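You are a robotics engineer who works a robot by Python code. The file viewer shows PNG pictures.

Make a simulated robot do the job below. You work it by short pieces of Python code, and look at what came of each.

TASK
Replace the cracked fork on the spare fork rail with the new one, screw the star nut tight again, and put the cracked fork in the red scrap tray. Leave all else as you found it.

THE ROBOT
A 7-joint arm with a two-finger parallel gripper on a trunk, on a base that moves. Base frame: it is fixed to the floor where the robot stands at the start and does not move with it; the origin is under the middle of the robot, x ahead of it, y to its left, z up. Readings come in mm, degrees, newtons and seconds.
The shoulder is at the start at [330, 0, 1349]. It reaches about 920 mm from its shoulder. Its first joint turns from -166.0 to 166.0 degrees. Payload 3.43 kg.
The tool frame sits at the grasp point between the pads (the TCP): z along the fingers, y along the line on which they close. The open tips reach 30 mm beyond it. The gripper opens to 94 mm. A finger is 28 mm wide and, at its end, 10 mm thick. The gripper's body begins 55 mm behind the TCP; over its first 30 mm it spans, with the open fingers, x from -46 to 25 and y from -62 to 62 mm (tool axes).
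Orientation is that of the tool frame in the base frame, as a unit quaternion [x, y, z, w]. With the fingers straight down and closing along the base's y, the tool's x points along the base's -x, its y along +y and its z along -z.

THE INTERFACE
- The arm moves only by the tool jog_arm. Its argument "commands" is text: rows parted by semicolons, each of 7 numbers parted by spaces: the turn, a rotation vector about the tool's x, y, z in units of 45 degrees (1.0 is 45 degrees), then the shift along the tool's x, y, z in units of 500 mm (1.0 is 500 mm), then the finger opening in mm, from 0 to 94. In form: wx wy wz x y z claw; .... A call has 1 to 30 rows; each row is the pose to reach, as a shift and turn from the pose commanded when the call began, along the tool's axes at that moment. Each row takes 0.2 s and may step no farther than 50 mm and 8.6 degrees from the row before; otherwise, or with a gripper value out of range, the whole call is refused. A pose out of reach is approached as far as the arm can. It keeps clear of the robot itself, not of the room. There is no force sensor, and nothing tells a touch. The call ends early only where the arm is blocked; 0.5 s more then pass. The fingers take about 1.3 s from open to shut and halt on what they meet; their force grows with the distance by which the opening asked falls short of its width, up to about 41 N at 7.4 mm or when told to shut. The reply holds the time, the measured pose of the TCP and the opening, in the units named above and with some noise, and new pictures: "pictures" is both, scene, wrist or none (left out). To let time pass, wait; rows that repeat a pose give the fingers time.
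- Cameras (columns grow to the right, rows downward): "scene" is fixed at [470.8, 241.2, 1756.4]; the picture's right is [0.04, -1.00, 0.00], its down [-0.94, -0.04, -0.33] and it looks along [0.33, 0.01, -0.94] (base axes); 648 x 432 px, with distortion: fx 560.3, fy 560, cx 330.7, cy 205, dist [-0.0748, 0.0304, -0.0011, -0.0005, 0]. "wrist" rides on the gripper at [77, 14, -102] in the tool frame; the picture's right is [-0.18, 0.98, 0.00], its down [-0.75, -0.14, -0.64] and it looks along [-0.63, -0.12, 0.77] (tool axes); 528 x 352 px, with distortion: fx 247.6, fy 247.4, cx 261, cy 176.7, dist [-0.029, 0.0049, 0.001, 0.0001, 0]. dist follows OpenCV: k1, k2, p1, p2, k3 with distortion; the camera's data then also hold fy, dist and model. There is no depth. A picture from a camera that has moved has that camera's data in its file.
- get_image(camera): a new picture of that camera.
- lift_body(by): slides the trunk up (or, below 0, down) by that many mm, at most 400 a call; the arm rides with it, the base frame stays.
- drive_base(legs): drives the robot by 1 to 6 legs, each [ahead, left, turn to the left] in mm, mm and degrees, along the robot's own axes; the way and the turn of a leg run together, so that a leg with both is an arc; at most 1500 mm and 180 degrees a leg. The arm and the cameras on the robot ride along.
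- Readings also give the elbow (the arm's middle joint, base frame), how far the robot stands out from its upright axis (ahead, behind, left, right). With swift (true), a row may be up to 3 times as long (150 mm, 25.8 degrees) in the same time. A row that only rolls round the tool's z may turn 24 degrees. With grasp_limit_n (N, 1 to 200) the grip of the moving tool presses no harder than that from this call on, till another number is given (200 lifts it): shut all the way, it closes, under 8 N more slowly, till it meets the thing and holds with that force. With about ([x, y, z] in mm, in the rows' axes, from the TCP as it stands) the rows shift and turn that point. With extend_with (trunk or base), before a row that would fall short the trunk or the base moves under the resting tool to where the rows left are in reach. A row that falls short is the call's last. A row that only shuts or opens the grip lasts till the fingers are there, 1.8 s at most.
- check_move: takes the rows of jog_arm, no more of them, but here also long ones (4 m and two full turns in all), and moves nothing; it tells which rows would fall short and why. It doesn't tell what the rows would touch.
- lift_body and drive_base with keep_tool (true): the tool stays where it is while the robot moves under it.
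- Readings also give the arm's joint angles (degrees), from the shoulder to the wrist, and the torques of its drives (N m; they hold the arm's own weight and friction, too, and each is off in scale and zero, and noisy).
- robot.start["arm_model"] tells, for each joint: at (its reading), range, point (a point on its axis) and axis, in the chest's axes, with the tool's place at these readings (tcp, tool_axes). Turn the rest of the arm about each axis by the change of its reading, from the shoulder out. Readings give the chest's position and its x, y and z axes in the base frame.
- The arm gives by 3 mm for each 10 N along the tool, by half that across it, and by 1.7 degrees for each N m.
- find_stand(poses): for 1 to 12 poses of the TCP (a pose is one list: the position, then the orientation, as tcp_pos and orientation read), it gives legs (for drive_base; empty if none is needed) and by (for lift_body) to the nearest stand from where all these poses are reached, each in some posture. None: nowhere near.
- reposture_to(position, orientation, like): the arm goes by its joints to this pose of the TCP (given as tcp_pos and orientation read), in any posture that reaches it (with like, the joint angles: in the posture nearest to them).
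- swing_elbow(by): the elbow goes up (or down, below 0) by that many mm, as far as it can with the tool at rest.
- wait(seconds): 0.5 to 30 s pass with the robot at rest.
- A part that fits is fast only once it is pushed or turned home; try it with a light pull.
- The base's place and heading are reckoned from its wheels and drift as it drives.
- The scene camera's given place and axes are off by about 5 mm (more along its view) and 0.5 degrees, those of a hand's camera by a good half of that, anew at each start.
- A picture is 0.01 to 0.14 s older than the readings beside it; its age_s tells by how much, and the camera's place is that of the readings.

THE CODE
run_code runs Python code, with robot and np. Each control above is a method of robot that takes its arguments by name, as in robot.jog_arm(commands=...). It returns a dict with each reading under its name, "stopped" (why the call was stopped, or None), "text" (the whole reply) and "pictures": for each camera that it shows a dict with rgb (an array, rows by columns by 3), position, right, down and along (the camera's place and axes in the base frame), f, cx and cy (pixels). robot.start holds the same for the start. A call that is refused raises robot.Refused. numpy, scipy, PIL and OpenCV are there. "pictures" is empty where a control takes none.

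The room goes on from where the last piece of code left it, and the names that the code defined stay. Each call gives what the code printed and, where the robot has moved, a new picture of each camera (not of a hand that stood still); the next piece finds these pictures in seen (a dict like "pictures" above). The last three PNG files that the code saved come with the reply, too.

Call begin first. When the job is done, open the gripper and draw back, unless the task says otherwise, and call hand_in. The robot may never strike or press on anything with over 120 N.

Request:
begin()

```text
The code runs in /workdir/runs/start0.
t: 0.0
tcp_pos: [714.4, -145.9, 1050.0]
orientation: [0.0, 1.0, 0.0, 0.0]
gripper_width: 93.8
joint angles: [-35.9, 68.8, 87.4, 108.7, -70.5, -99.0, -70.8]
joint torques: [-0.69, 16.94, -9.21, 1.74, -0.78, -0.02, -0.04]
elbow: [631.8, 174.2, 1214.8]
trunk travel left (down, up): [-544.0, 66.0]
robot x, y, heading: [0.7, -0.2, -0.2]
stands out: [820.0, 450.0, 290.0, 290.0]
chest position: [330.9, 0.9, 1348.2]
chest axes: [[1.0, 0.0, -0.0002], [0.0, 1.0, 0.0], [0.0002, 0.0, 1.0]]
at 0 s; pictures: scene, wrist
```

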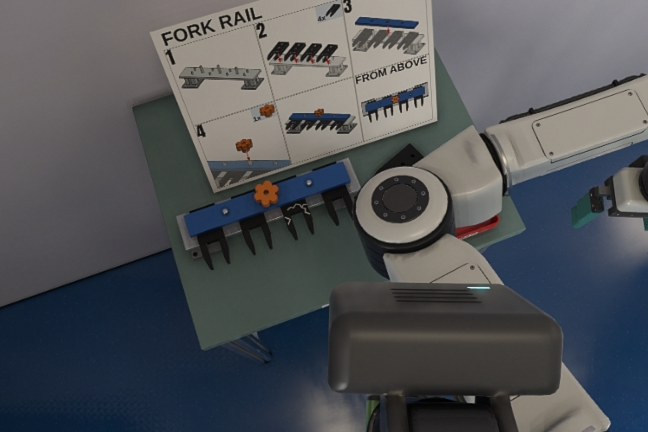

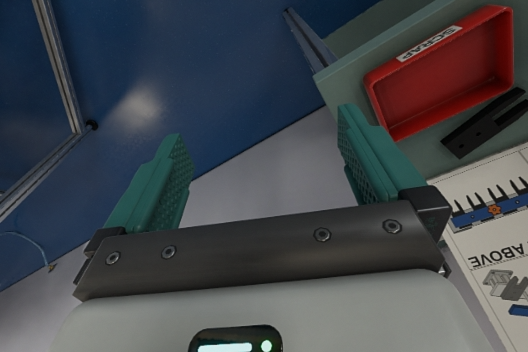

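```python
from PIL import Image
import cv2, json
print({k:(v if k!='pictures' else None) for k,v in robot.start.items()})
p=robot.start['pictures']
for k in p:
    print(k,{a:b for a,b in p[k].items() if a!='rgb'})
def up(rgb,name,box=None,s=3):
    im=Image.fromarray(rgb)
    if box: im=im.crop(box)
    im=im.resize((int(im.width*s),int(im.height*s)),Image.LANCZOS); im.save(name)
up(p['scene']['rgb'],'a.png',(140,0,450,200),4)
up(p['scene']['rgb'],'b.png',(160,130,420,290),5)
up(p['wrist']['rgb'],'c.png',(300,0,528,352),3)
```

```text
{'stopped': None, 'text': 't: 0.0\ntcp_pos: [714.4, -145.9, 1050.0]\norientation: [0.0, 1.0, 0.0, 0.0]\ngripper_width: 93.8\njoint angles: [-35.9, 68.8, 87.4, 108.7, -70.5, -99.0, -70.8]\njoint torques: [-0.69, 16.94, -9.21, 1.74, -0.78, -0.02, -0.04]\nelbow: [631.8, 174.2, 1214.8]\ntrunk travel left (down, up): [-544.0, 66.0]\nrobot x, y, heading: [0.7, -0.2, -0.2]\nstands out: [820.0, 450.0, 290.0, 290.0]\nchest position: [330.9, 0.9, 1348.2]\nchest axes: [[1.0, 0.0, -0.0002], [0.0, 1.0, 0.0], [0.0002, 0.0, 1.0]]', 't': 0.0, 'tcp_pos': [714.4, -145.9, 1050.0], 'orientation': [0.0, 1.0, 0.0, 0.0], 'gripper_width': 93.8, 'joint angles': [-35.9, 68.8, 87.4, 108.7, -70.5, -99.0, -70.8], 'joint torques': [-0.69, 16.94, -9.21, 1.74, -0.78, -0.02, -0.04], 'elbow': [631.8, 174.2, 1214.8], 'trunk travel left (down, up)': [-544.0, 66.0], 'robot x, y, heading': [0.7, -0.2, -0.2], 'stands out': [820.0, 450.0, 290.0, 290.0], 'chest position': [330.9, 0.9, 1348.2], 'chest axes': [[1.0, 0.0, -0.0002], [0.0, 1.0, 0.0], [0.0002, 0.0, 1.0]], 'pictures': None, 'arm_model': {'at': [-35.89, 68.77, 87.41, 108.69, -70.52, -98.98, -70.79], 'range': [[-164.0, 164.0], [-66.0, 124.0], [-147.0, 147.0], [2.0, 147.0], [-164.0, 164.0], [-115.0, 115.0], [-172.0, 172.0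]], 'point': [[-0.3, -0.1, 100.3], [-0.3, -0.1, 0.3], [83.8, 60.8, -40.0], [302.4, 172.7, -132.4], [370.7, 84.3, -128.4], [382.4, -145.6, -93.5], [382.4, -145.6, -163.5]], 'axis': [[0.0002, 0.0, -1.0], [0.5863, -0.8101, 0.0001], [0.7552, 0.5465, -0.362], [-0.2664, -0.2486, -0.9312], [0.3254, -0.9326, 0.1559], [-0.9442, -0.3294, 0.0], [-0.0001, 0.0002, -1.0]], 'slides': [False, False, False, False, False, False, False], 'tcp': [382.4, -145.6, -298.5], 'tool_axes': [[-1.0, -0.0003, 0.0001], [-0.0003, 1.0, 0.0002], [-0.0001, 0.0002, -1.0]]}}
scene {'position': array([ 470.8,  241.2, 1756.4]), 'right': array([ 0.038 , -0.9993,  0.    ]), 'down': array([-0.944 , -0.0359, -0.3279]), 'along': array([ 0.3277,  0.0125, -0.9447]), 'f': 560.3, 'cx': 330.7, 'cy': 205.0, 'fy': 560.0, 'dist': array([-0.0748,  0.0304, -0.0011, -0.0005,  0.    ]), 'model': 'radial', 'age_s': 0.106}
wrist {'position': array([ 636.1, -131.4, 1153.4]), 'right': array([ 0.1829,  0.9832, -0.0019]), 'down': array([ 0.7542, -0.139 ,  0.6418]), 'along': array([ 0.6307, -0.1189, -0.7668]), 'f': 247.6, 'cx': 261.0, 'cy': 176.7, 'fy': 247.4, 'dist': array([-0.029 ,  0.0049,  0.001 ,  0.0001,  0.    ]), 'model': 'radial', 'age_s': 0.119}
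at 0 s; pictures: a.png, b.png, c.png
```

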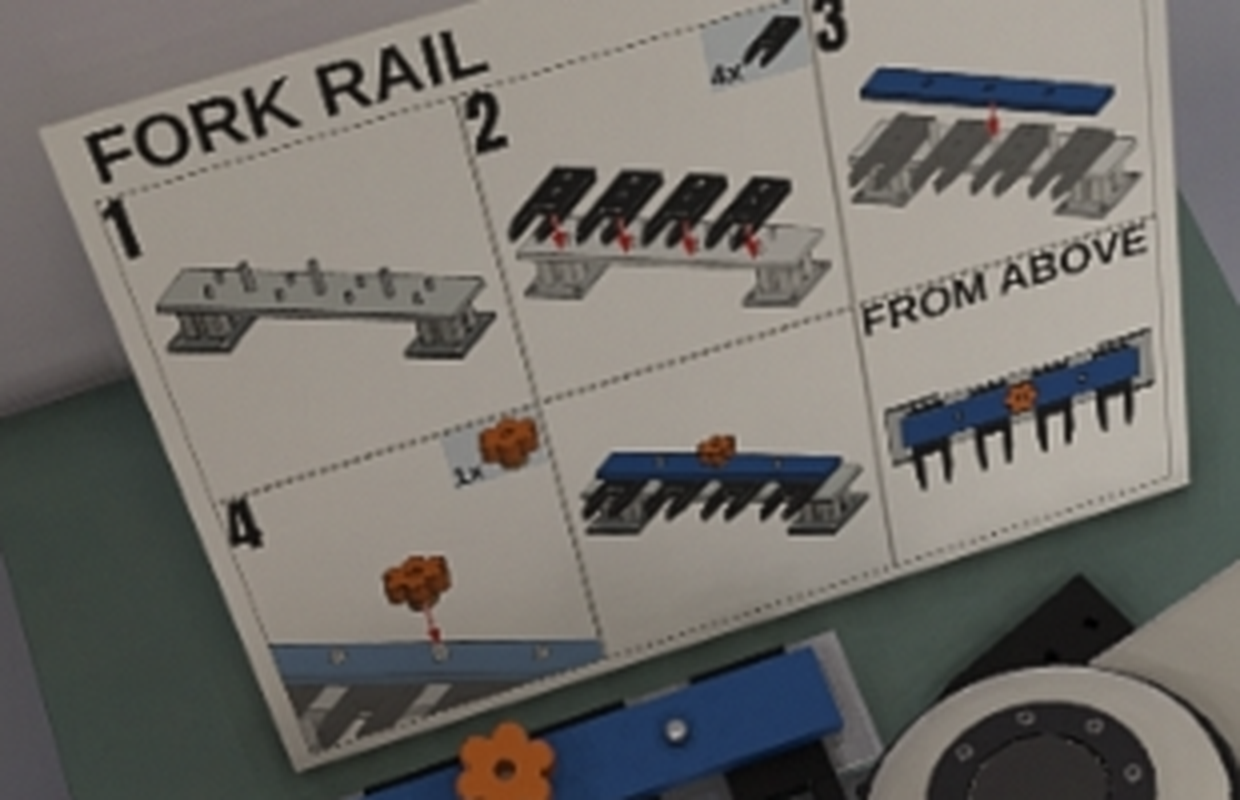

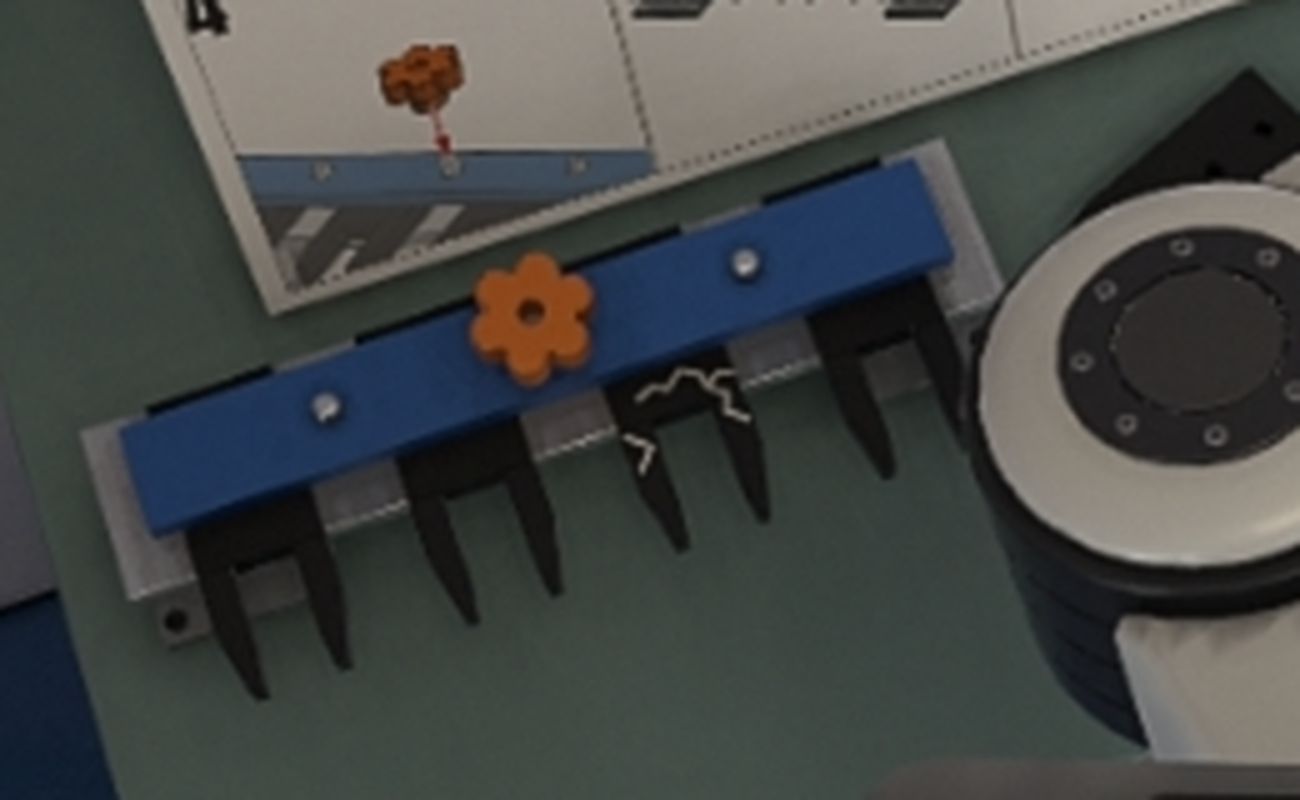

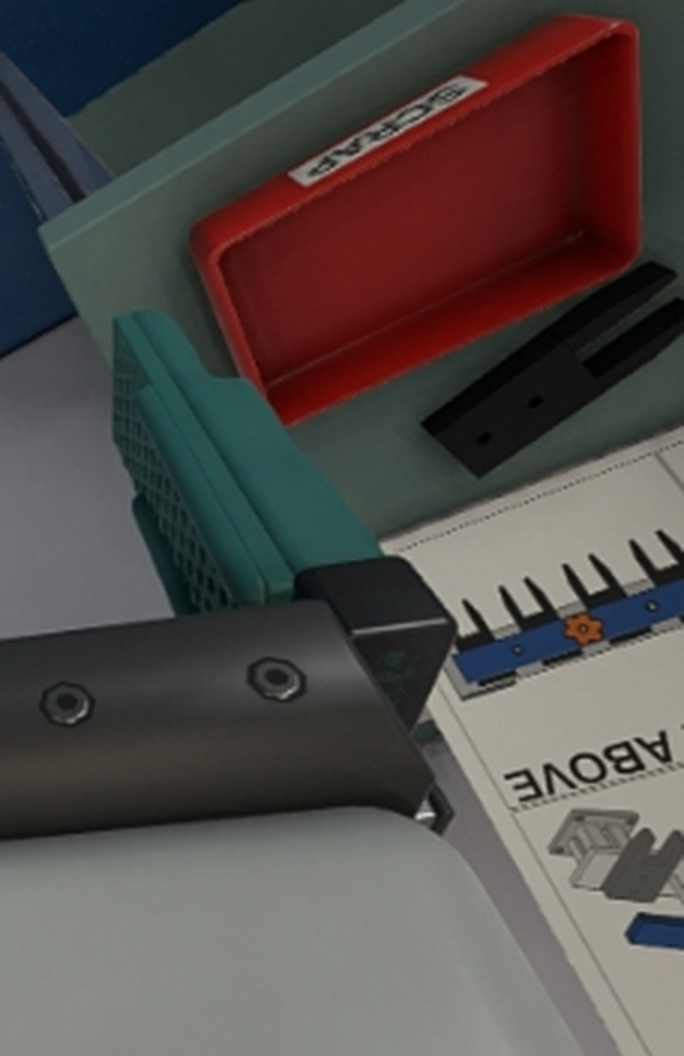

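```python
from scipy.spatial.transform import Rotation as R
np.set_printoptions(precision=2,suppress=True,linewidth=150)
def Kof(c): return np.array([[c['f'],0,c['cx']],[0,c.get('fy',c['f']),c['cy']],[0,0,1.]])
def Rof(c):
    M=np.array([c['right'],c['down'],c['along']],float).T
    U,_,Vt=np.linalg.svd(M); return U@Vt
def ray(c,uv):
    n=cv2.undistortPoints(np.array([[uv]],float),Kof(c),np.array(c['dist'],float))[0,0]
    d=Rof(c)@np.array([n[0],n[1],1]); return np.array(c['position'],float),d/np.linalg.norm(d)
def onz(c,uv,z):
    o,d=ray(c,uv); return o+d*(z-o[2])/d[2]
def proj(c,P):
    P=np.atleast_2d(np.array(P,float)); X=(P-c['position'])@Rof(c)
    uv,_=cv2.projectPoints(X,np.zeros(3),np.zeros(3),Kof(c),np.array(c['dist'],float)); return uv[:,0]
def tri(obs):
    A=np.zeros((3,3));b=np.zeros(3)
    for c,uv in obs:
        o,d=ray(c,uv);M=np.eye(3)-np.outer(d,d);A+=M;b+=M@o
    P=np.linalg.solve(A,b); return P,[np.round(proj(c,P)[0]-uv,1) for c,uv in obs]
s0,w0=p['scene'],p['wrist']
print(tri([(s0,(412.6,155.8)),(w0,(461.7,146))]))
print(tri([(s0,(410,143.6)),(w0,(460,159))]))
print(tri([(s0,(525,228)),(w0,(313,76))]))
for z in (800,850,900):
    print(z,[onz(s0,uv,z) for uv in [(266.4,192.4),(225,211.4),(309,182.4),(132,106),(201,349),(525,228)]])
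```

```text
(array([875.9 , 114.07, 859.75]), [array([-0.5,  1.3]), array([-0.6,  1.7])])
(array([899.2 , 118.49, 860.39]), [array([-0.5,  1.2]), array([-0.5,  1.4])])
(array([756.17, -85.57, 829.  ]), [array([-0.4,  3.6]), array([0.2, 5.2])])
800 [array([822.38, 371.86, 800.  ]), array([783.03, 443.91, 800.  ]), array([844.86, 295.24, 800.  ]), array([991.59, 648.  , 800.  ]), array([539.27, 460.85, 800.  ]), array([771.91, -96.96, 800.  ])]
850 [array([804.  , 365.03, 850.  ]), array([766.71, 433.31, 850.  ]), array([825.31, 292.42, 850.  ]), array([964.37, 626.73, 850.  ]), array([535.69, 449.37, 850.  ]), array([756.17, -79.28, 850.  ])]
900 [array([785.62, 358.2 , 900.  ]), array([750.39, 422.72, 900.  ]), array([805.75, 289.59, 900.  ]), array([937.14, 605.46, 900.  ]), array([532.11, 437.89, 900.  ]), array([740.43, -61.6 , 900.  ])]
at 0 s; pictures: none, as the robot has not moved
```

```python
R0=R.from_quat([0,1,0,0])
def Ry(yaw,tilt=0,roll=0):
    # yaw about base z; tilt about tool y ; roll about tool x
    return R.from_euler('z',yaw,degrees=True)*R0*R.from_euler('y',tilt,degrees=True)*R.from_euler('x',roll,degrees=True)
S={'p':np.array(robot.start['tcp_pos']),'R':R.from_quat(robot.start['orientation']),'g':94,'last':robot.start}
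def rows_for(way,step=30,astep=7,g=None,p0=None,R0_=None):
    p0=S['p'] if p0 is None else p0; Ra=S['R'] if R0_ is None else R0_
    rows=[];pc,Rc=p0,Ra;gc=S['g'] if g is None else g
    for w in way:
        pt=np.array(w[0],float);Rt=w[1] if w[1] is not None else Rc
        if len(w)>2 and w[2] is not None: gc=w[2]
        rv=(Rc.inv()*Rt).as_rotvec()
        n=max(1,int(np.ceil(max(np.linalg.norm(pt-pc)/step,np.degrees(np.linalg.norm(rv))/astep)-1e-9)))
        for i in range(1,n+1):
            rows.append((pc+(pt-pc)*i/n,Rc*R.from_rotvec(rv*i/n),gc))
        pc,Rc=pt,Rt
    return rows
def fmt(rows):
    out=[]
    for P,Q,g in rows:
        rv=np.degrees((S['R'].inv()*Q).as_rotvec())/45; sh=S['R'].inv().apply(P-S['p'])/500
        out.append(' '.join('%.6f'%v for v in list(rv)+list(sh))+' %.2f'%g)
    return '; '.join(out)
def brief(r):
    e=(R.from_quat(r['orientation'])*R0.inv()).as_euler('ZYX',degrees=True)
    return 't%.1f p%s ypr%s w%.1f q%s tq%s st=%s'%(r['t'],r['tcp_pos'],np.round(e,1),r['gripper_width'],r['joint angles'],r['joint torques'],r['stopped'])
def sync(r=None):
    r=r or S['last']; S['p']=np.array(r['tcp_pos'],float); S['R']=R.from_quat(r['orientation'])
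def run(rows,quiet=False,**kw):
    while rows:
        ch=[]
        for x in rows[:30]:
            if ch and np.degrees((S['R'].inv()*x[1]).magnitude())>170: break
            ch.append(x)
        rows=rows[len(ch):]
        k=dict(kw)
        if rows: k.pop('pictures',None)
        r=robot.jog_arm(commands=fmt(ch),**k); S['last']=r
        S['p'],S['R'],S['g']=ch[-1]
        if r['stopped']:
            print('STOPPED',r['text']); sync(r); return r
    if not quiet: print(brief(r))
    return r
def go(p=None,Q=None,g=None,step=30,astep=7,**kw):
    return run(rows_for([(S['p'] if p is None else p,Q,g)],step,astep),**kw)
def chk(way):
    rows=[(np.array(w[0],float),w[1],S['g']) for w in way]
    r=robot.check_move(commands=fmt(rows)); print(r['text']); return r
def pic(cam): return robot.get_image(camera=cam)['pictures'][cam]
chk([((650,150,1100),Ry(10)),((700,320,1080),Ry(22.6))])
```

```text
every row is in reach
at 0 s; pictures: scene, wrist
```

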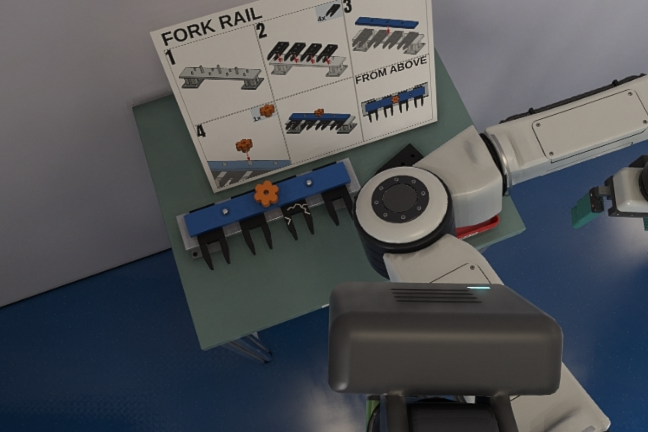

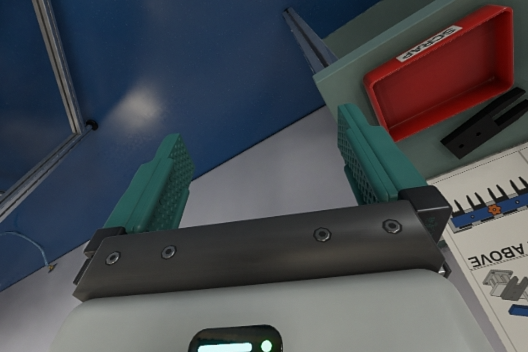

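```python
V=[]
def snap(tag=''):
    r=robot.get_image(camera='wrist'); c=r['pictures']['wrist']; c['tag']=tag
    c['tp']=np.array(r.get('tcp_pos',S['last']['tcp_pos'])); c['tq']=np.array(r.get('orientation',S['last']['orientation']))
    V.append(c); return c
r=go((760,80,1060),Ry(22.6))
print(r['elbow'])
c=snap('tray'); up(c['rgb'],'a.png',None,2)
print(robot.get_image(camera='wrist')['text'])
```

```text
t2.1 p[757.4, 80.3, 1061.1] ypr[22.7 -0.   0.2] w93.8 q[-64.5, 71.2, 86.1, 103.7, -72.4, -98.1, -60.1] tq[-0.75, 17.52, -9.26, 2.73, -0.83, 0.02, 0.06] st=None
[516.5, 298.9, 1231.7]
taken
at 2 s; pictures: scene, wrist, a.png
```

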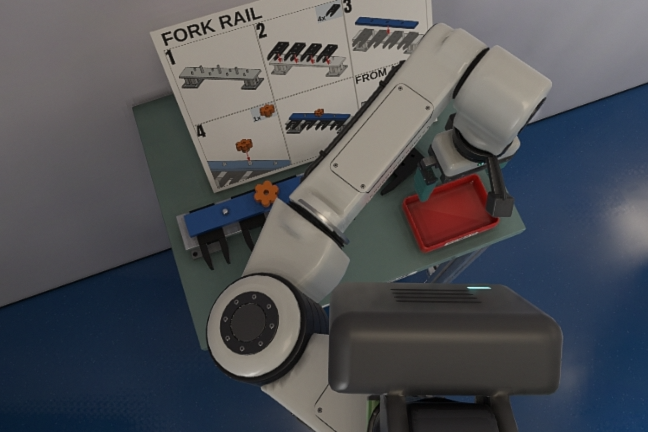

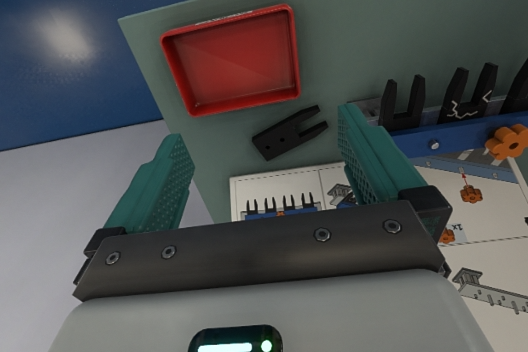

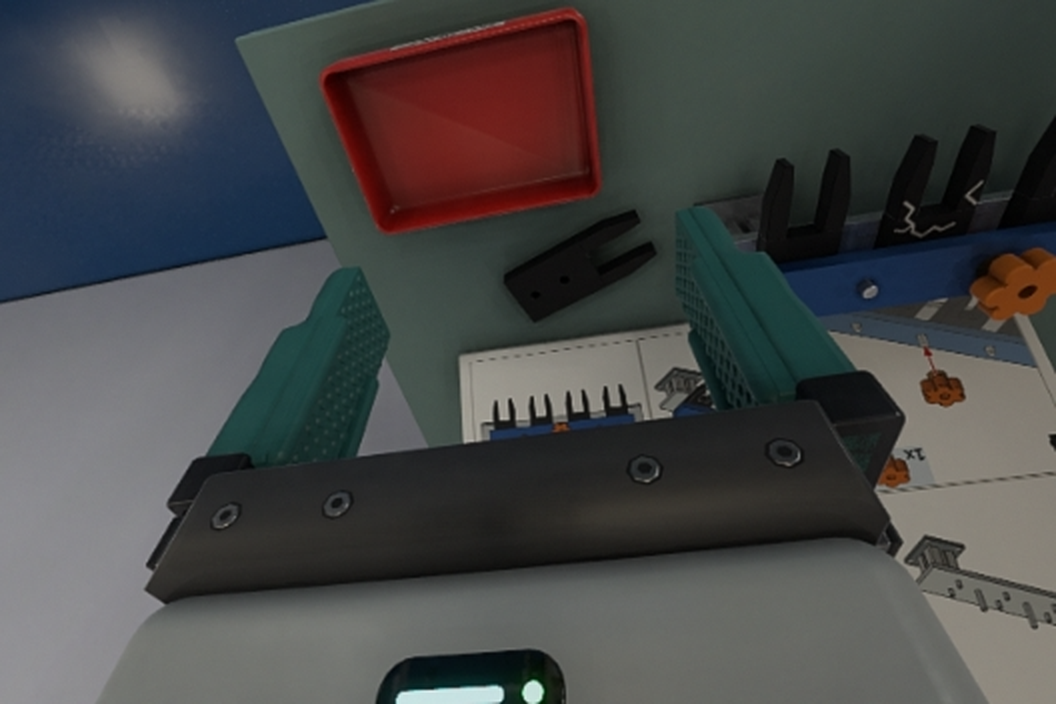

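```python
r=robot.wait(seconds=0.5); print(brief(r))
w1=V[-1]; s1=seen['scene']
print(s1['position'],w1['position'],w1['age_s'])
print('nut',tri([(s0,(266.4,192.4)),(w1,(514,146))]))
print('pinR',tri([(s0,(309,182.4)),(w1,(434.5,145))]))
print('poster BR',tri([(s0,(437.3,120.8)),(w1,(230,177))]))
print('poster BL',tri([(s0,(214.6,192.8)),(w1,(508,158))]))
print('poster nut4',tri([(s0,(244,145.5)),(w1,(471,194))]))
print('poster 1 foot',tri([(s0,(252.5,84)),(w1,(468,279))]))
print('table FR',tri([(s0,(525,228)),(w1,(118,19.5)),(w0,(313,76))]))
print('fork hole',tri([(s0,(412.6,155.8)),(w0,(461.7,146)),(w1,(267.5,147.5))]))
```

```text
t2.7 p[757.1, 80.1, 1060.9] ypr[22.7 -0.   0.2] w93.8 q[-64.5, 71.2, 86.2, 103.8, -72.4, -98.1, -60.1] tq[-0.74, 17.97, -9.44, 1.68, -0.81, -0.06, -0.01] st=None
[ 470.8  241.2 1756.4] [ 682.5   63.9 1162.7] 0.109
nut (array([763.19, 350.97, 951.84]), [array([-0.1,  2.1]), array([-1.5,  2.9])])
pinR (array([790.42, 288.03, 929.93]), [array([-0.2,  2.1]), array([-1.3,  2.8])])
poster BR (array([952.65,  68.24, 848.84]), [array([-1.3,  1. ]), array([-1.5,  0.9])])
poster BL (array([795.31, 446.85, 884.24]), [array([ 0.4, -4.4]), array([ 3. , -4.9])])
poster nut4 (array([853.9 , 398.62, 922.12]), [array([-0.5,  2.3]), array([-1.5,  2.4])])
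poster 1 foot (array([ 915.91,  378.13, 1014.46]), [array([-0.7,  1.5]), array([-1.3,  1.5])])
table FR (array([755.44, -85.82, 831.82]), [array([0.3, 3.6]), array([ 1. , -0.1]), array([0.3, 5.4])])
fork hole (array([875.6 , 114.93, 859.19]), [array([-1. ,  1.6]), array([-0.1,  1.2]), array([-1.1,  0.6])])
at 3 s; pictures: scene, wrist
```

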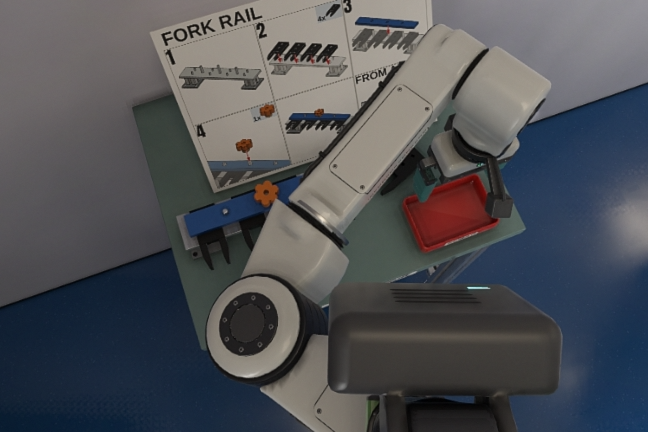

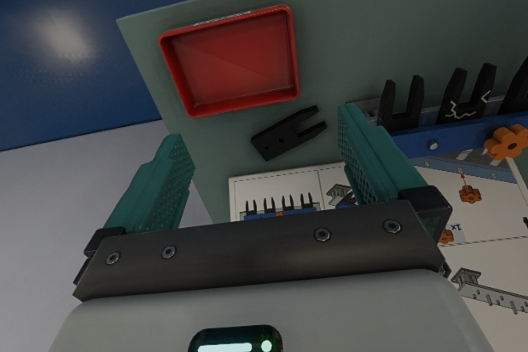

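```python
YAW=22.6
vv=np.array([np.cos(np.radians(YAW)),np.sin(np.radians(YAW)),0]); uu=np.array([-vv[1],vv[0],0])
O=np.array([763.,351,0])
def W(u,v,z): return O+uu*u+vv*v+np.array([0,0,z])
def L(P): d=np.array(P)-O; return np.array([d@uu,d@vv,d[2]])
def snap(tag='',t=0.5):
    r=robot.wait(seconds=t); S['last']=r
    c=robot.get_image(camera='wrist')['pictures']['wrist']; c['tag']=tag
    c['tp']=np.array(r['tcp_pos']); c['tq']=np.array(r['orientation']); c['cp']=S['p'].copy(); c['cR']=S['R']; c['w']=r['gripper_width']; c['q']=r['joint angles']
    V.append(c); Q=R.from_quat(c['tq'])
    print(len(V)-1,tag,'meas-cmd',c['tp']-S['p'],np.degrees((Q*S['R'].inv()).as_rotvec()),'cam in tool',Q.inv().apply(c['position']-c['tp']))
    return c
r=go(W(-130,-10,1040),Ry(YAW)); c=snap('r1'); up(c['rgb'],'a.png',None,2)
r=go(W(0,-10,1040),Ry(YAW)); c=snap('r2'); up(c['rgb'],'b.png',None,2)
print(r['elbow'])
```

```text
t4.3 p[801.7, 227.0, 1040.1] ypr[22.7 -0.   0.2] w93.8 q[-70.3, 73.2, 85.5, 83.1, -72.6, -92.3, -34.4] tq[-1.01, 21.52, -9.39, 2.67, -0.74, -0.03, -0.04] st=None
1 r1 meas-cmd [-1.93  0.06 -0.2 ] [0.22 0.04 0.13] cam in tool [  76.91   15.63 -101.5 ]
t6.5 p[752.7, 347.6, 1040.2] ypr[22.7 -0.   0.1] w93.8 q[-81.2, 73.8, 84.8, 77.3, -73.0, -91.4, -17.8] tq[-1.01, 22.18, -10.01, 2.28, -0.83, -0.15, -0.05] st=None
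2 r2 meas-cmd [-1.17  0.44 -0.3 ] [ 0.11  0.02 -0.  ] cam in tool [  77.61   13.24 -102.4 ]
[421.1, 349.3, 1247.4]
at 7 s; pictures: scene, wrist, a.png, b.png
```

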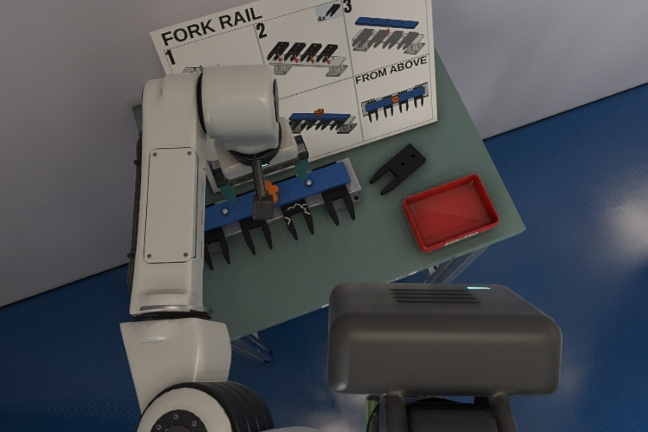

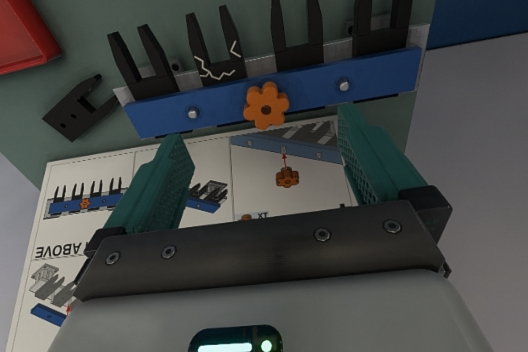

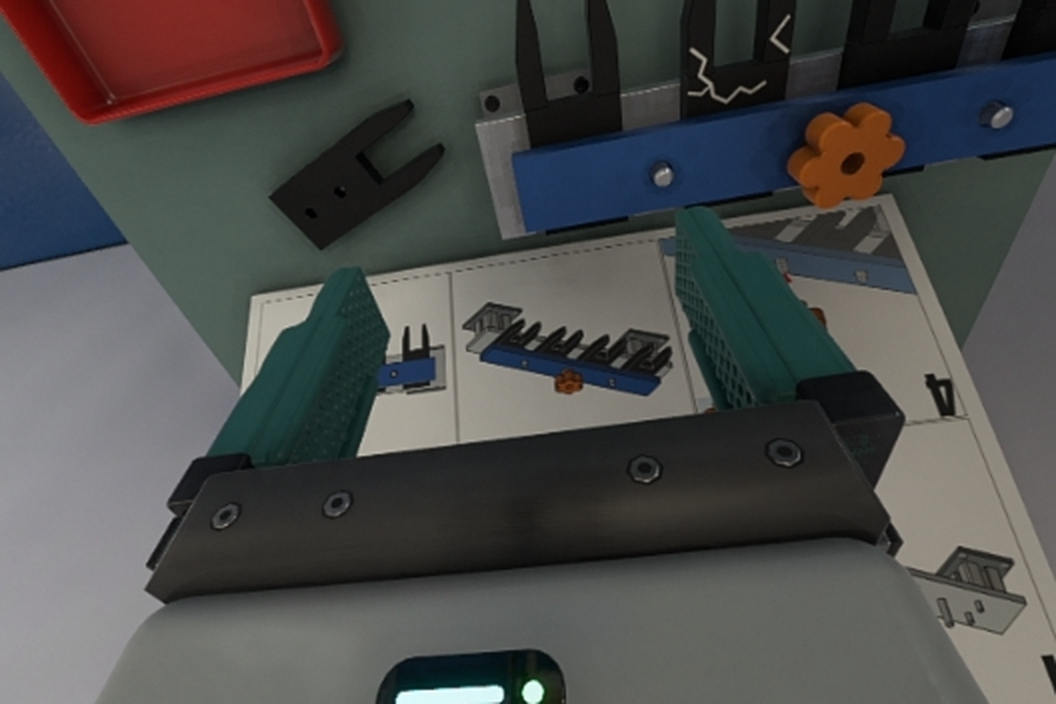

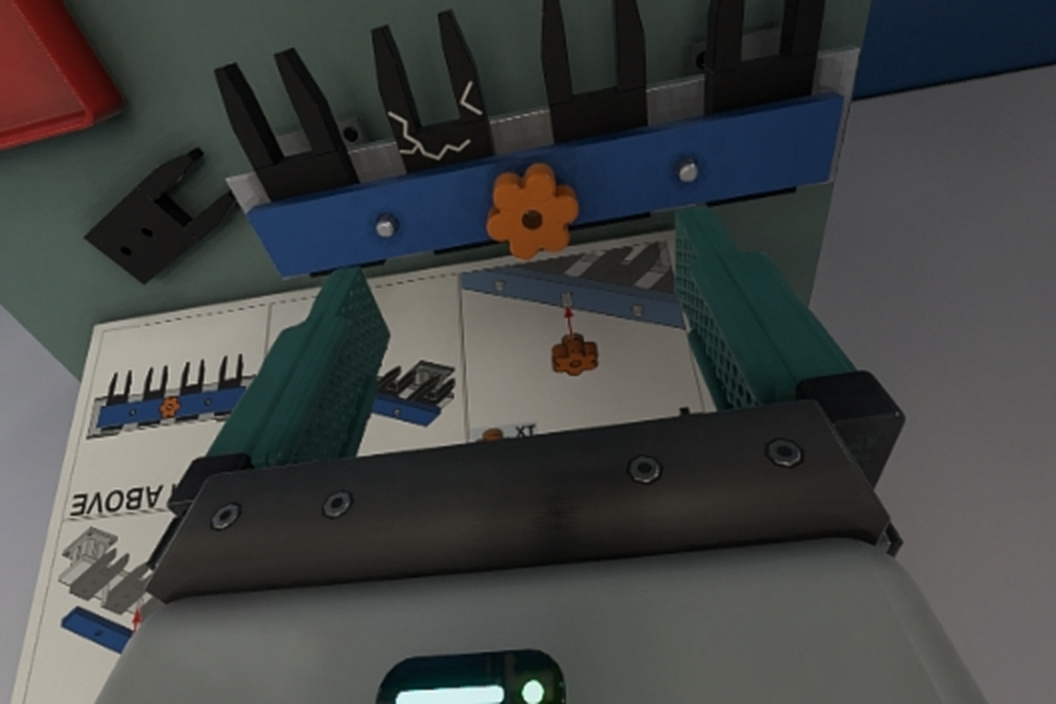

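```python
for i in range(6):
    r=robot.jog_arm(commands='0 0 0 0 0 0 94',pictures='wrist'); c=r['pictures']['wrist']
    c2=pic('wrist')
    print(r['t'],r['tcp_pos'],r['orientation'],c['position'],c2['position'],np.round(c['along']*1000,1),r['chest position'],r['robot x, y, heading'])
print(r['text'])
```

```text
7.3 [752.5, 347.5, 1039.7] [-0.197, 0.98, 0.001, 0.0] [ 675.9  329.6 1142.1] [ 675.9  329.6 1142.1] [ 626.2  134.4 -768. ] [329.9, 0.1, 1348.2] [0.7, -0.2, -0.2]
7.6 [752.6, 347.7, 1039.8] [-0.197, 0.98, 0.001, 0.0] [ 675.9  329.8 1142.3] [ 675.9  329.8 1142.3] [ 626.6  134.6 -767.7] [329.9, 0.1, 1348.2] [0.7, -0.2, -0.2]
7.9 [752.6, 347.7, 1039.9] [-0.197, 0.98, 0.001, 0.0] [ 675.9  329.8 1142.3] [ 675.9  329.8 1142.3] [ 626.6  134.7 -767.6] [329.9, 0.1, 1348.2] [0.7, -0.2, -0.2]
8.2 [752.6, 347.7, 1039.9] [-0.197, 0.98, 0.001, 0.0] [ 675.9  329.8 1142.3] [ 675.9  329.8 1142.3] [ 626.6  134.7 -767.6] [329.9, 0.1, 1348.2] [0.7, -0.2, -0.2]
8.5 [752.6, 347.7, 1039.9] [-0.197, 0.98, 0.001, 0.0] [ 675.9  329.8 1142.3] [ 675.9  329.8 1142.3] [ 626.6  134.7 -767.6] [329.9, 0.1, 1348.2] [0.7, -0.2, -0.2]
8.8 [752.6, 347.7, 1039.9] [-0.197, 0.98, 0.001, 0.0] [ 675.9  329.8 1142.3] [ 675.9  329.8 1142.3] [ 626.6  134.7 -767.6] [329.9, 0.1, 1348.2] [0.7, -0.2, -0.2]
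t: 8.8
tcp_pos: [752.6, 347.7, 1039.9]
orientation: [-0.197, 0.98, 0.001, 0.0]
gripper_width: 93.8
joint angles: [-81.2, 74.6, 85.8, 77.3, -74.0, -90.6, -18.0]
joint torques: [-1.08, 21.97, -9.49, 1.73, -0.86, -0.07, 0.02]
elbow: [419.0, 348.6, 1250.1]
joints allow a turn about the tool's z of: [190.0, -170.0]
trunk travel left (down, up): [-544.0, 66.0]
robot x, y, heading: [0.7, -0.2, -0.2]
stands out: [801.0, 450.0, 458.0, 290.0]
chest position: [329.9, 0.1, 1348.2]
chest axes: [[1.0, 0.0, -0.0002], [0.0, 1.0, -0.0002], [0.0002, 0.0002, 1.0]]
at 9 s; pictures: scene, wrist
```

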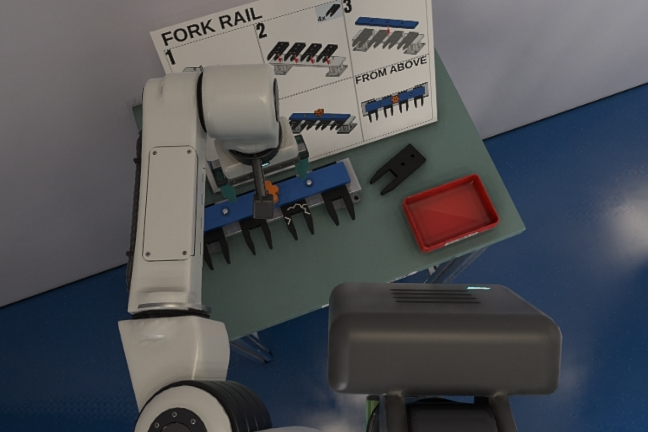

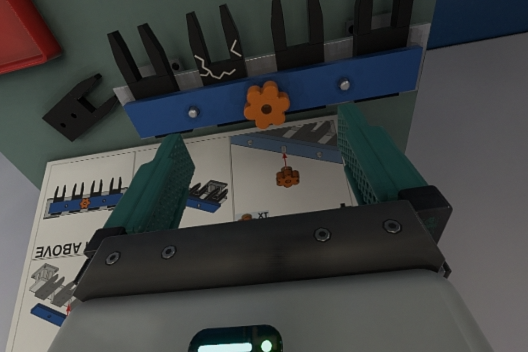

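```python
r=go(W(110,-10,1040),Ry(YAW)); c=snap('r3')
r=go(W(0,-70,1010),Ry(YAW)); c=snap('r4'); up(c['rgb'],'a.png',(100,0,450,240),4)
r=go(W(0,10,1010),Ry(YAW)); c=snap('r5'); up(c['rgb'],'b.png',(100,0,450,240),4)
r=go(W(0,0,1020),Ry(YAW+90)); c=snap('r6'); up(c['rgb'],'c.png',(100,0,450,240),4)
```

```text
t10.3 p[709.1, 450.1, 1040.4] ypr[22.6 -0.   0.1] w93.8 q[-86.0, 75.9, 84.4, 65.4, -74.8, -89.0, -1.5] tq[-1.14, 23.22, -8.8, 1.78, -0.83, 0.04, -0.09] st=None
3 r3 meas-cmd [-2.3   2.09 -0.1 ] [0.11 0.02 0.13] cam in tool [  76.68   12.72 -101.41]
t12.2 p[698.1, 324.7, 1010.2] ypr[22.7 -0.2  0.2] w93.8 q[-90.0, 70.7, 89.8, 89.7, -70.5, -90.1, -22.3] tq[-0.13, 19.97, -10.17, 2.22, -0.92, -0.05, 0.02] st=None
4 r4 meas-cmd [-0.08  0.8   0.5 ] [0.11 0.02 0.13] cam in tool [  78.89   14.18 -100.7 ]
t13.8 p[770.0, 353.4, 1009.4] ypr[22.7  0.1  0.1] w93.8 q[-77.8, 71.7, 84.9, 70.4, -71.0, -88.6, -14.7] tq[-1.32, 22.03, -8.71, 2.6, -0.68, -0.03, 0.0] st=None
5 r5 meas-cmd [-2.53 -1.54 -0.8 ] [0.11 0.02 0.13] cam in tool [  76.21   15.67 -102.3 ]
t17.2 p[761.1, 352.0, 1019.8] ypr[113.    0.1   0.1] w93.8 q[-79.2, 67.8, 78.2, 74.0, -65.5, -94.6, -104.5] tq[-0.49, 21.91, -9.08, 3.12, -0.8, -0.07, -0.01] st=None
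6 r6 meas-cmd [-1.9  0.8 -0.4] [-0.29  0.19 -0.01] cam in tool [  77.68   14.82 -102.77]
at 18 s; pictures: scene, wrist, a.png, b.png, c.png
```

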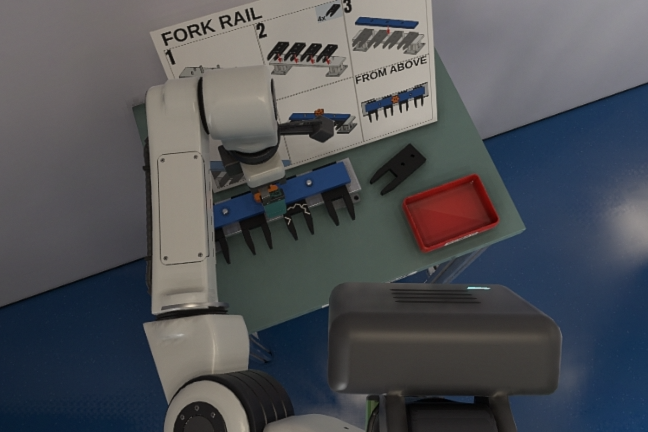

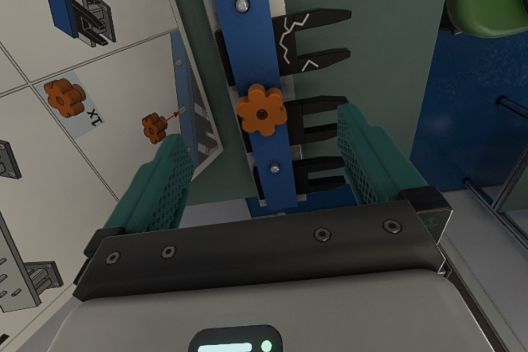

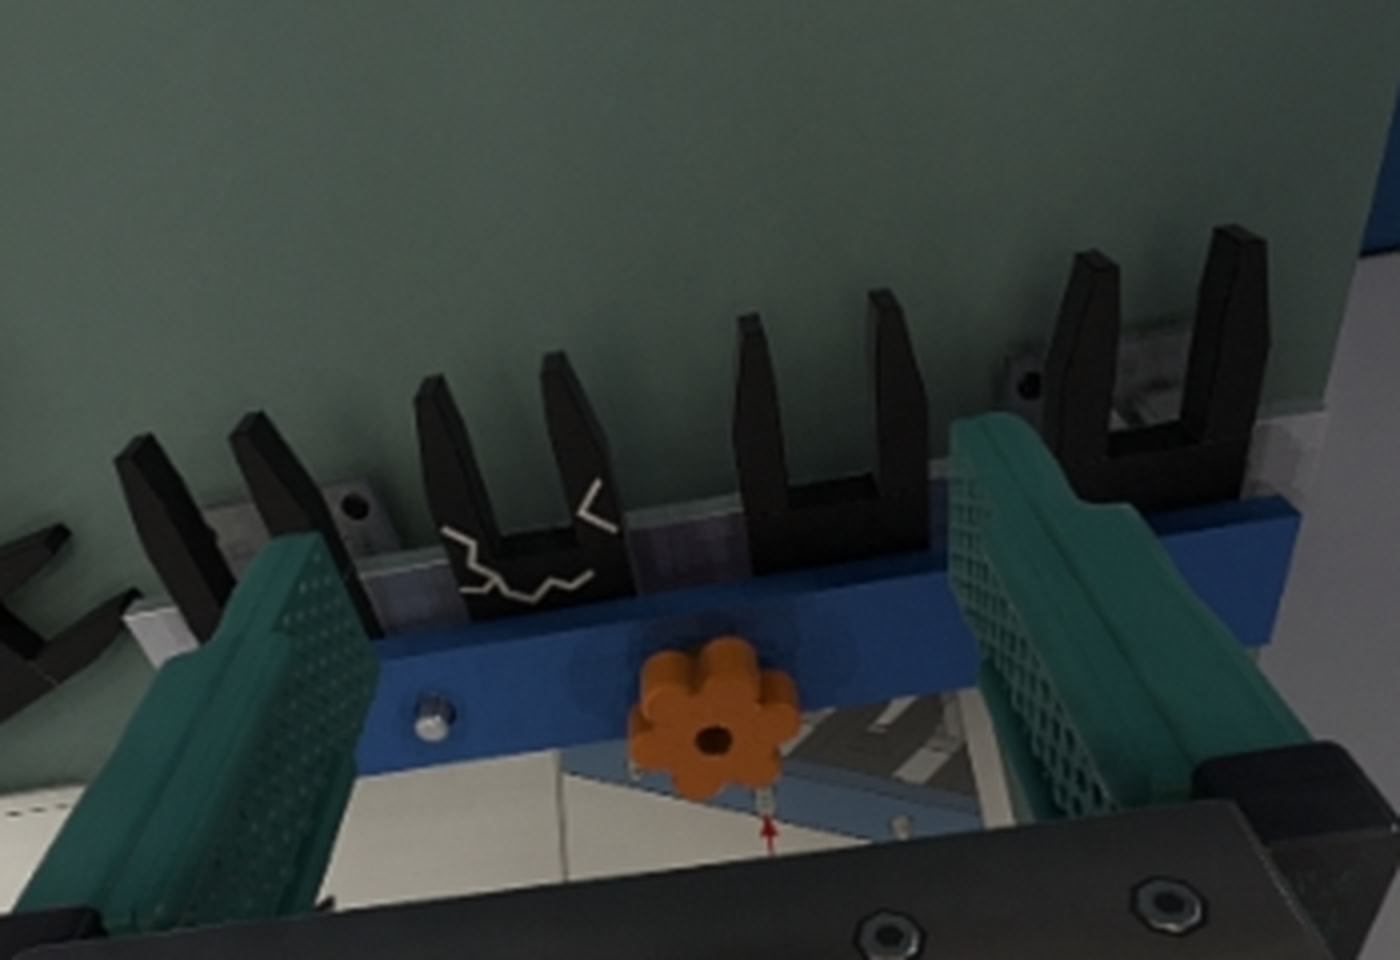

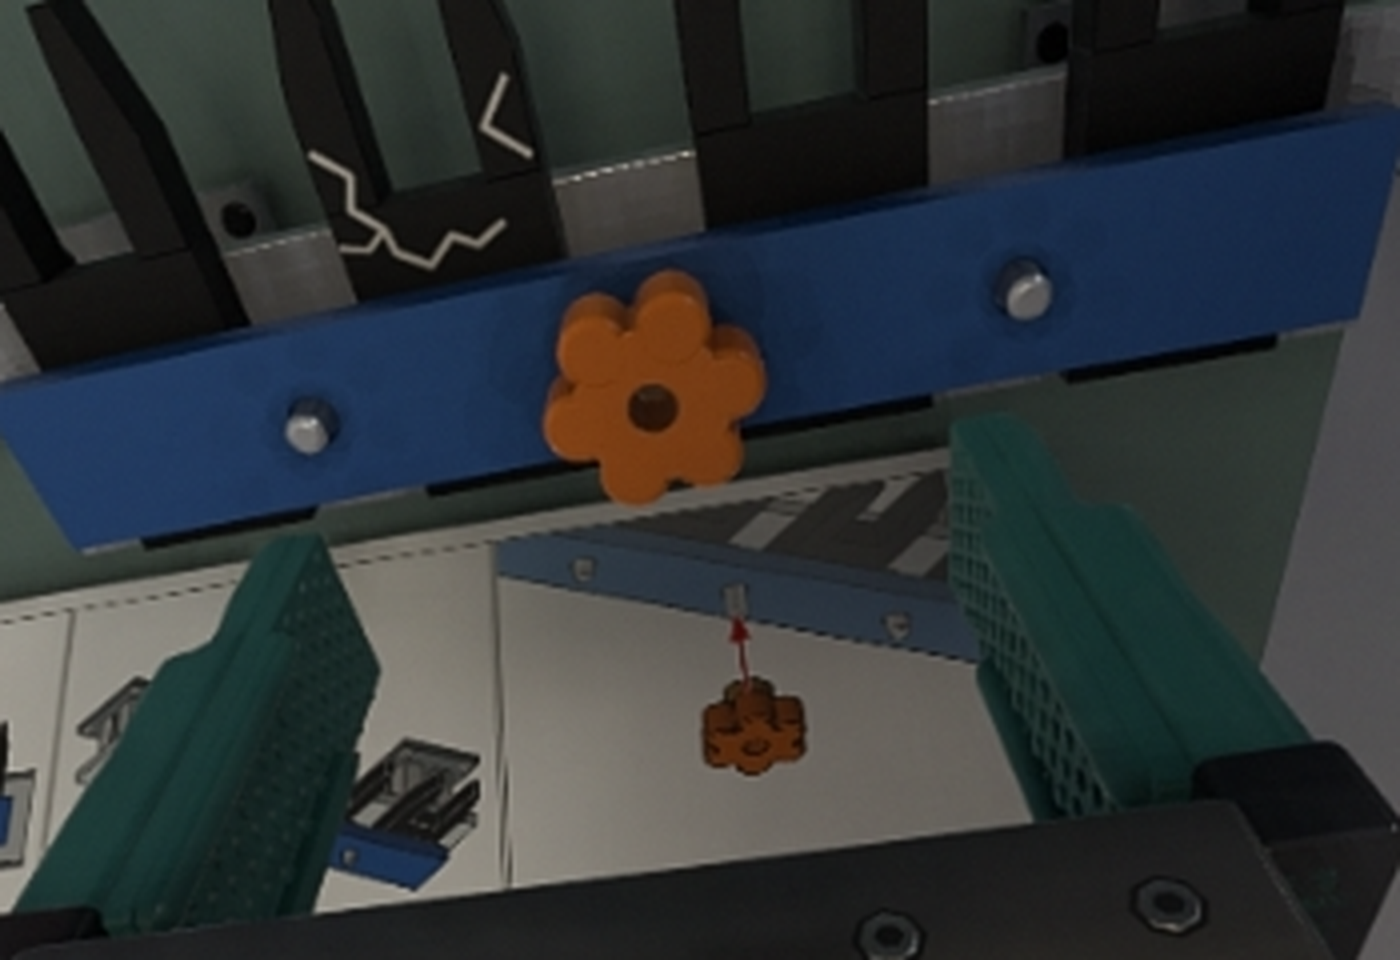

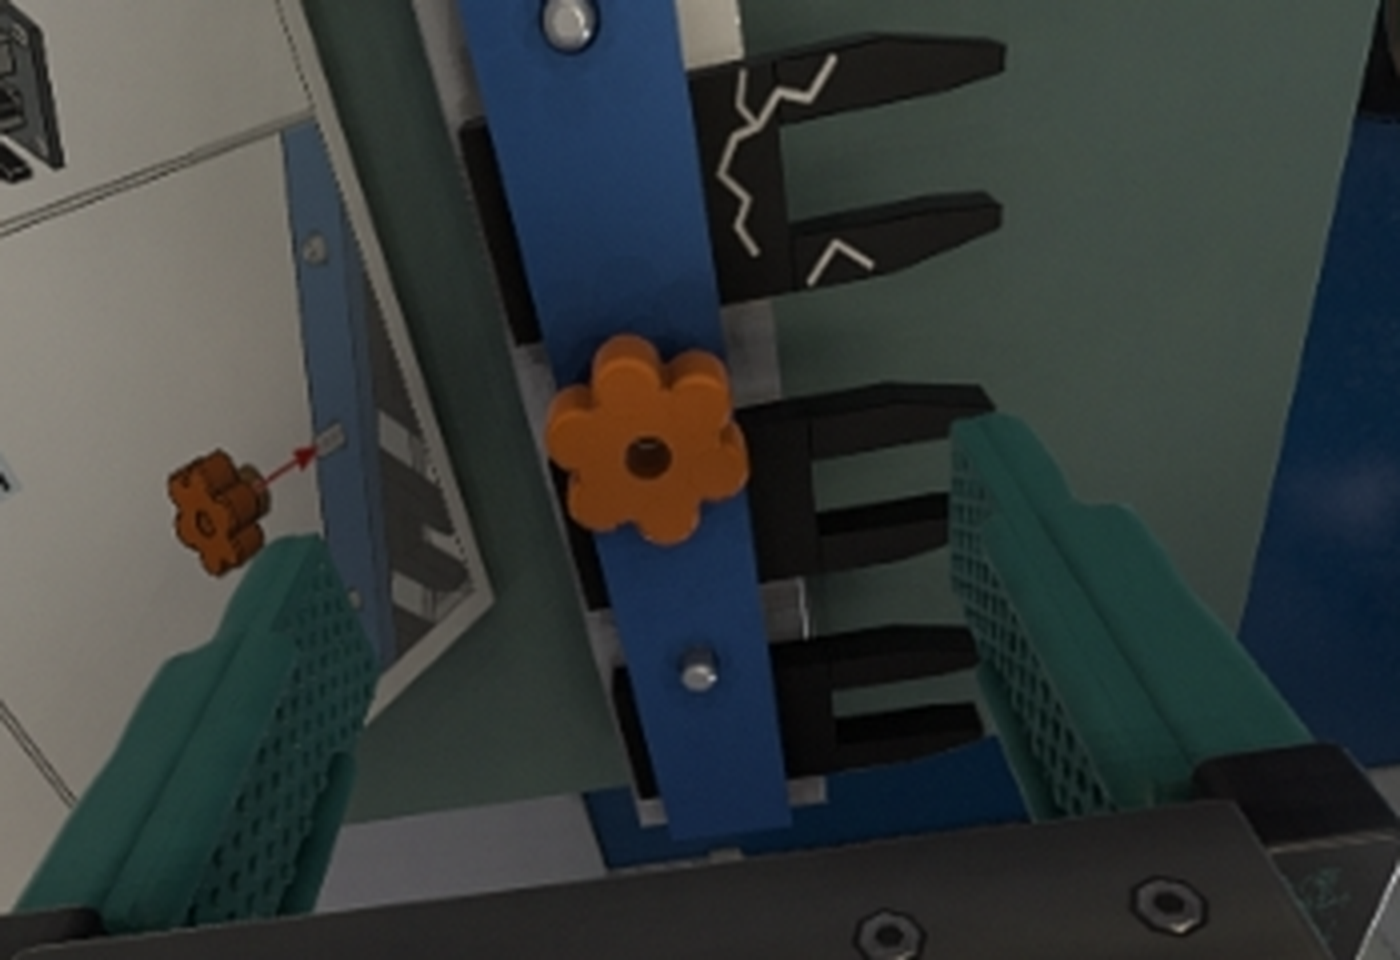

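```python
r=go(W(0,0,1010),Ry(YAW+150),astep=8); c=snap('r7'); up(c['rgb'],'a.png',(100,0,450,240),4)
r=go(W(0,0,1010),Ry(YAW),astep=20)
r=go(W(0,0,1010),Ry(YAW-90),astep=20); c=snap('r8'); up(c['rgb'],'b.png',(100,0,450,240),4)
r=go(W(0,0,1010),Ry(YAW-170),astep=20); c=snap('r9'); up(c['rgb'],'c.png',(100,0,450,240),4)
```

```text
t19.7 p[761.3, 351.6, 1010.5] ypr[172.9  -0.2   0.2] w93.8 q[-78.2, 62.4, 71.4, 73.9, -58.2, -98.4, -161.6] tq[-0.54, 21.35, -8.55, 4.33, -0.77, -0.05, -0.05] st=None
7 r7 meas-cmd [-1.7  0.5  0.6] [-0.11  0.12  0.18] cam in tool [  77.09   13.5  -102.62]
t22.3 p[761.4, 351.5, 1010.3] ypr[22.3 -0.2 -0. ] w93.8 q[-79.6, 72.1, 86.2, 73.2, -71.8, -88.1, -15.5] tq[-0.92, 21.47, -9.46, 1.82, -0.91, 0.02, 0.01] st=None
t23.7 p[761.2, 351.4, 1010.1] ypr[-67.4   0.2   0. ] w93.8 q[-79.3, 76.4, 92.2, 72.9, -77.5, -84.0, 72.9] tq[-1.0, 21.99, -9.59, 1.34, -0.76, -0.07, -0.02] st=None
8 r8 meas-cmd [-1.8  0.5  0. ] [0.   0.   0.24] cam in tool [  77.56   14.22 -102.5 ]
t25.5 p[761.4, 351.0, 1010.0] ypr[-147.7   -0.    -0.4] w93.8 q[-78.9, 78.8, 96.0, 72.5, -80.7, -81.1, 152.8] tq[-1.01, 22.99, -9.93, 0.29, -0.81, -0.09, -0.01] st=None
9 r9 meas-cmd [-1.7  0.   0. ] [ 0.25 -0.05  0.03] cam in tool [  78.27   14.78 -103.51]
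at 26 s; pictures: scene, wrist, a.png, b.png, c.png
```

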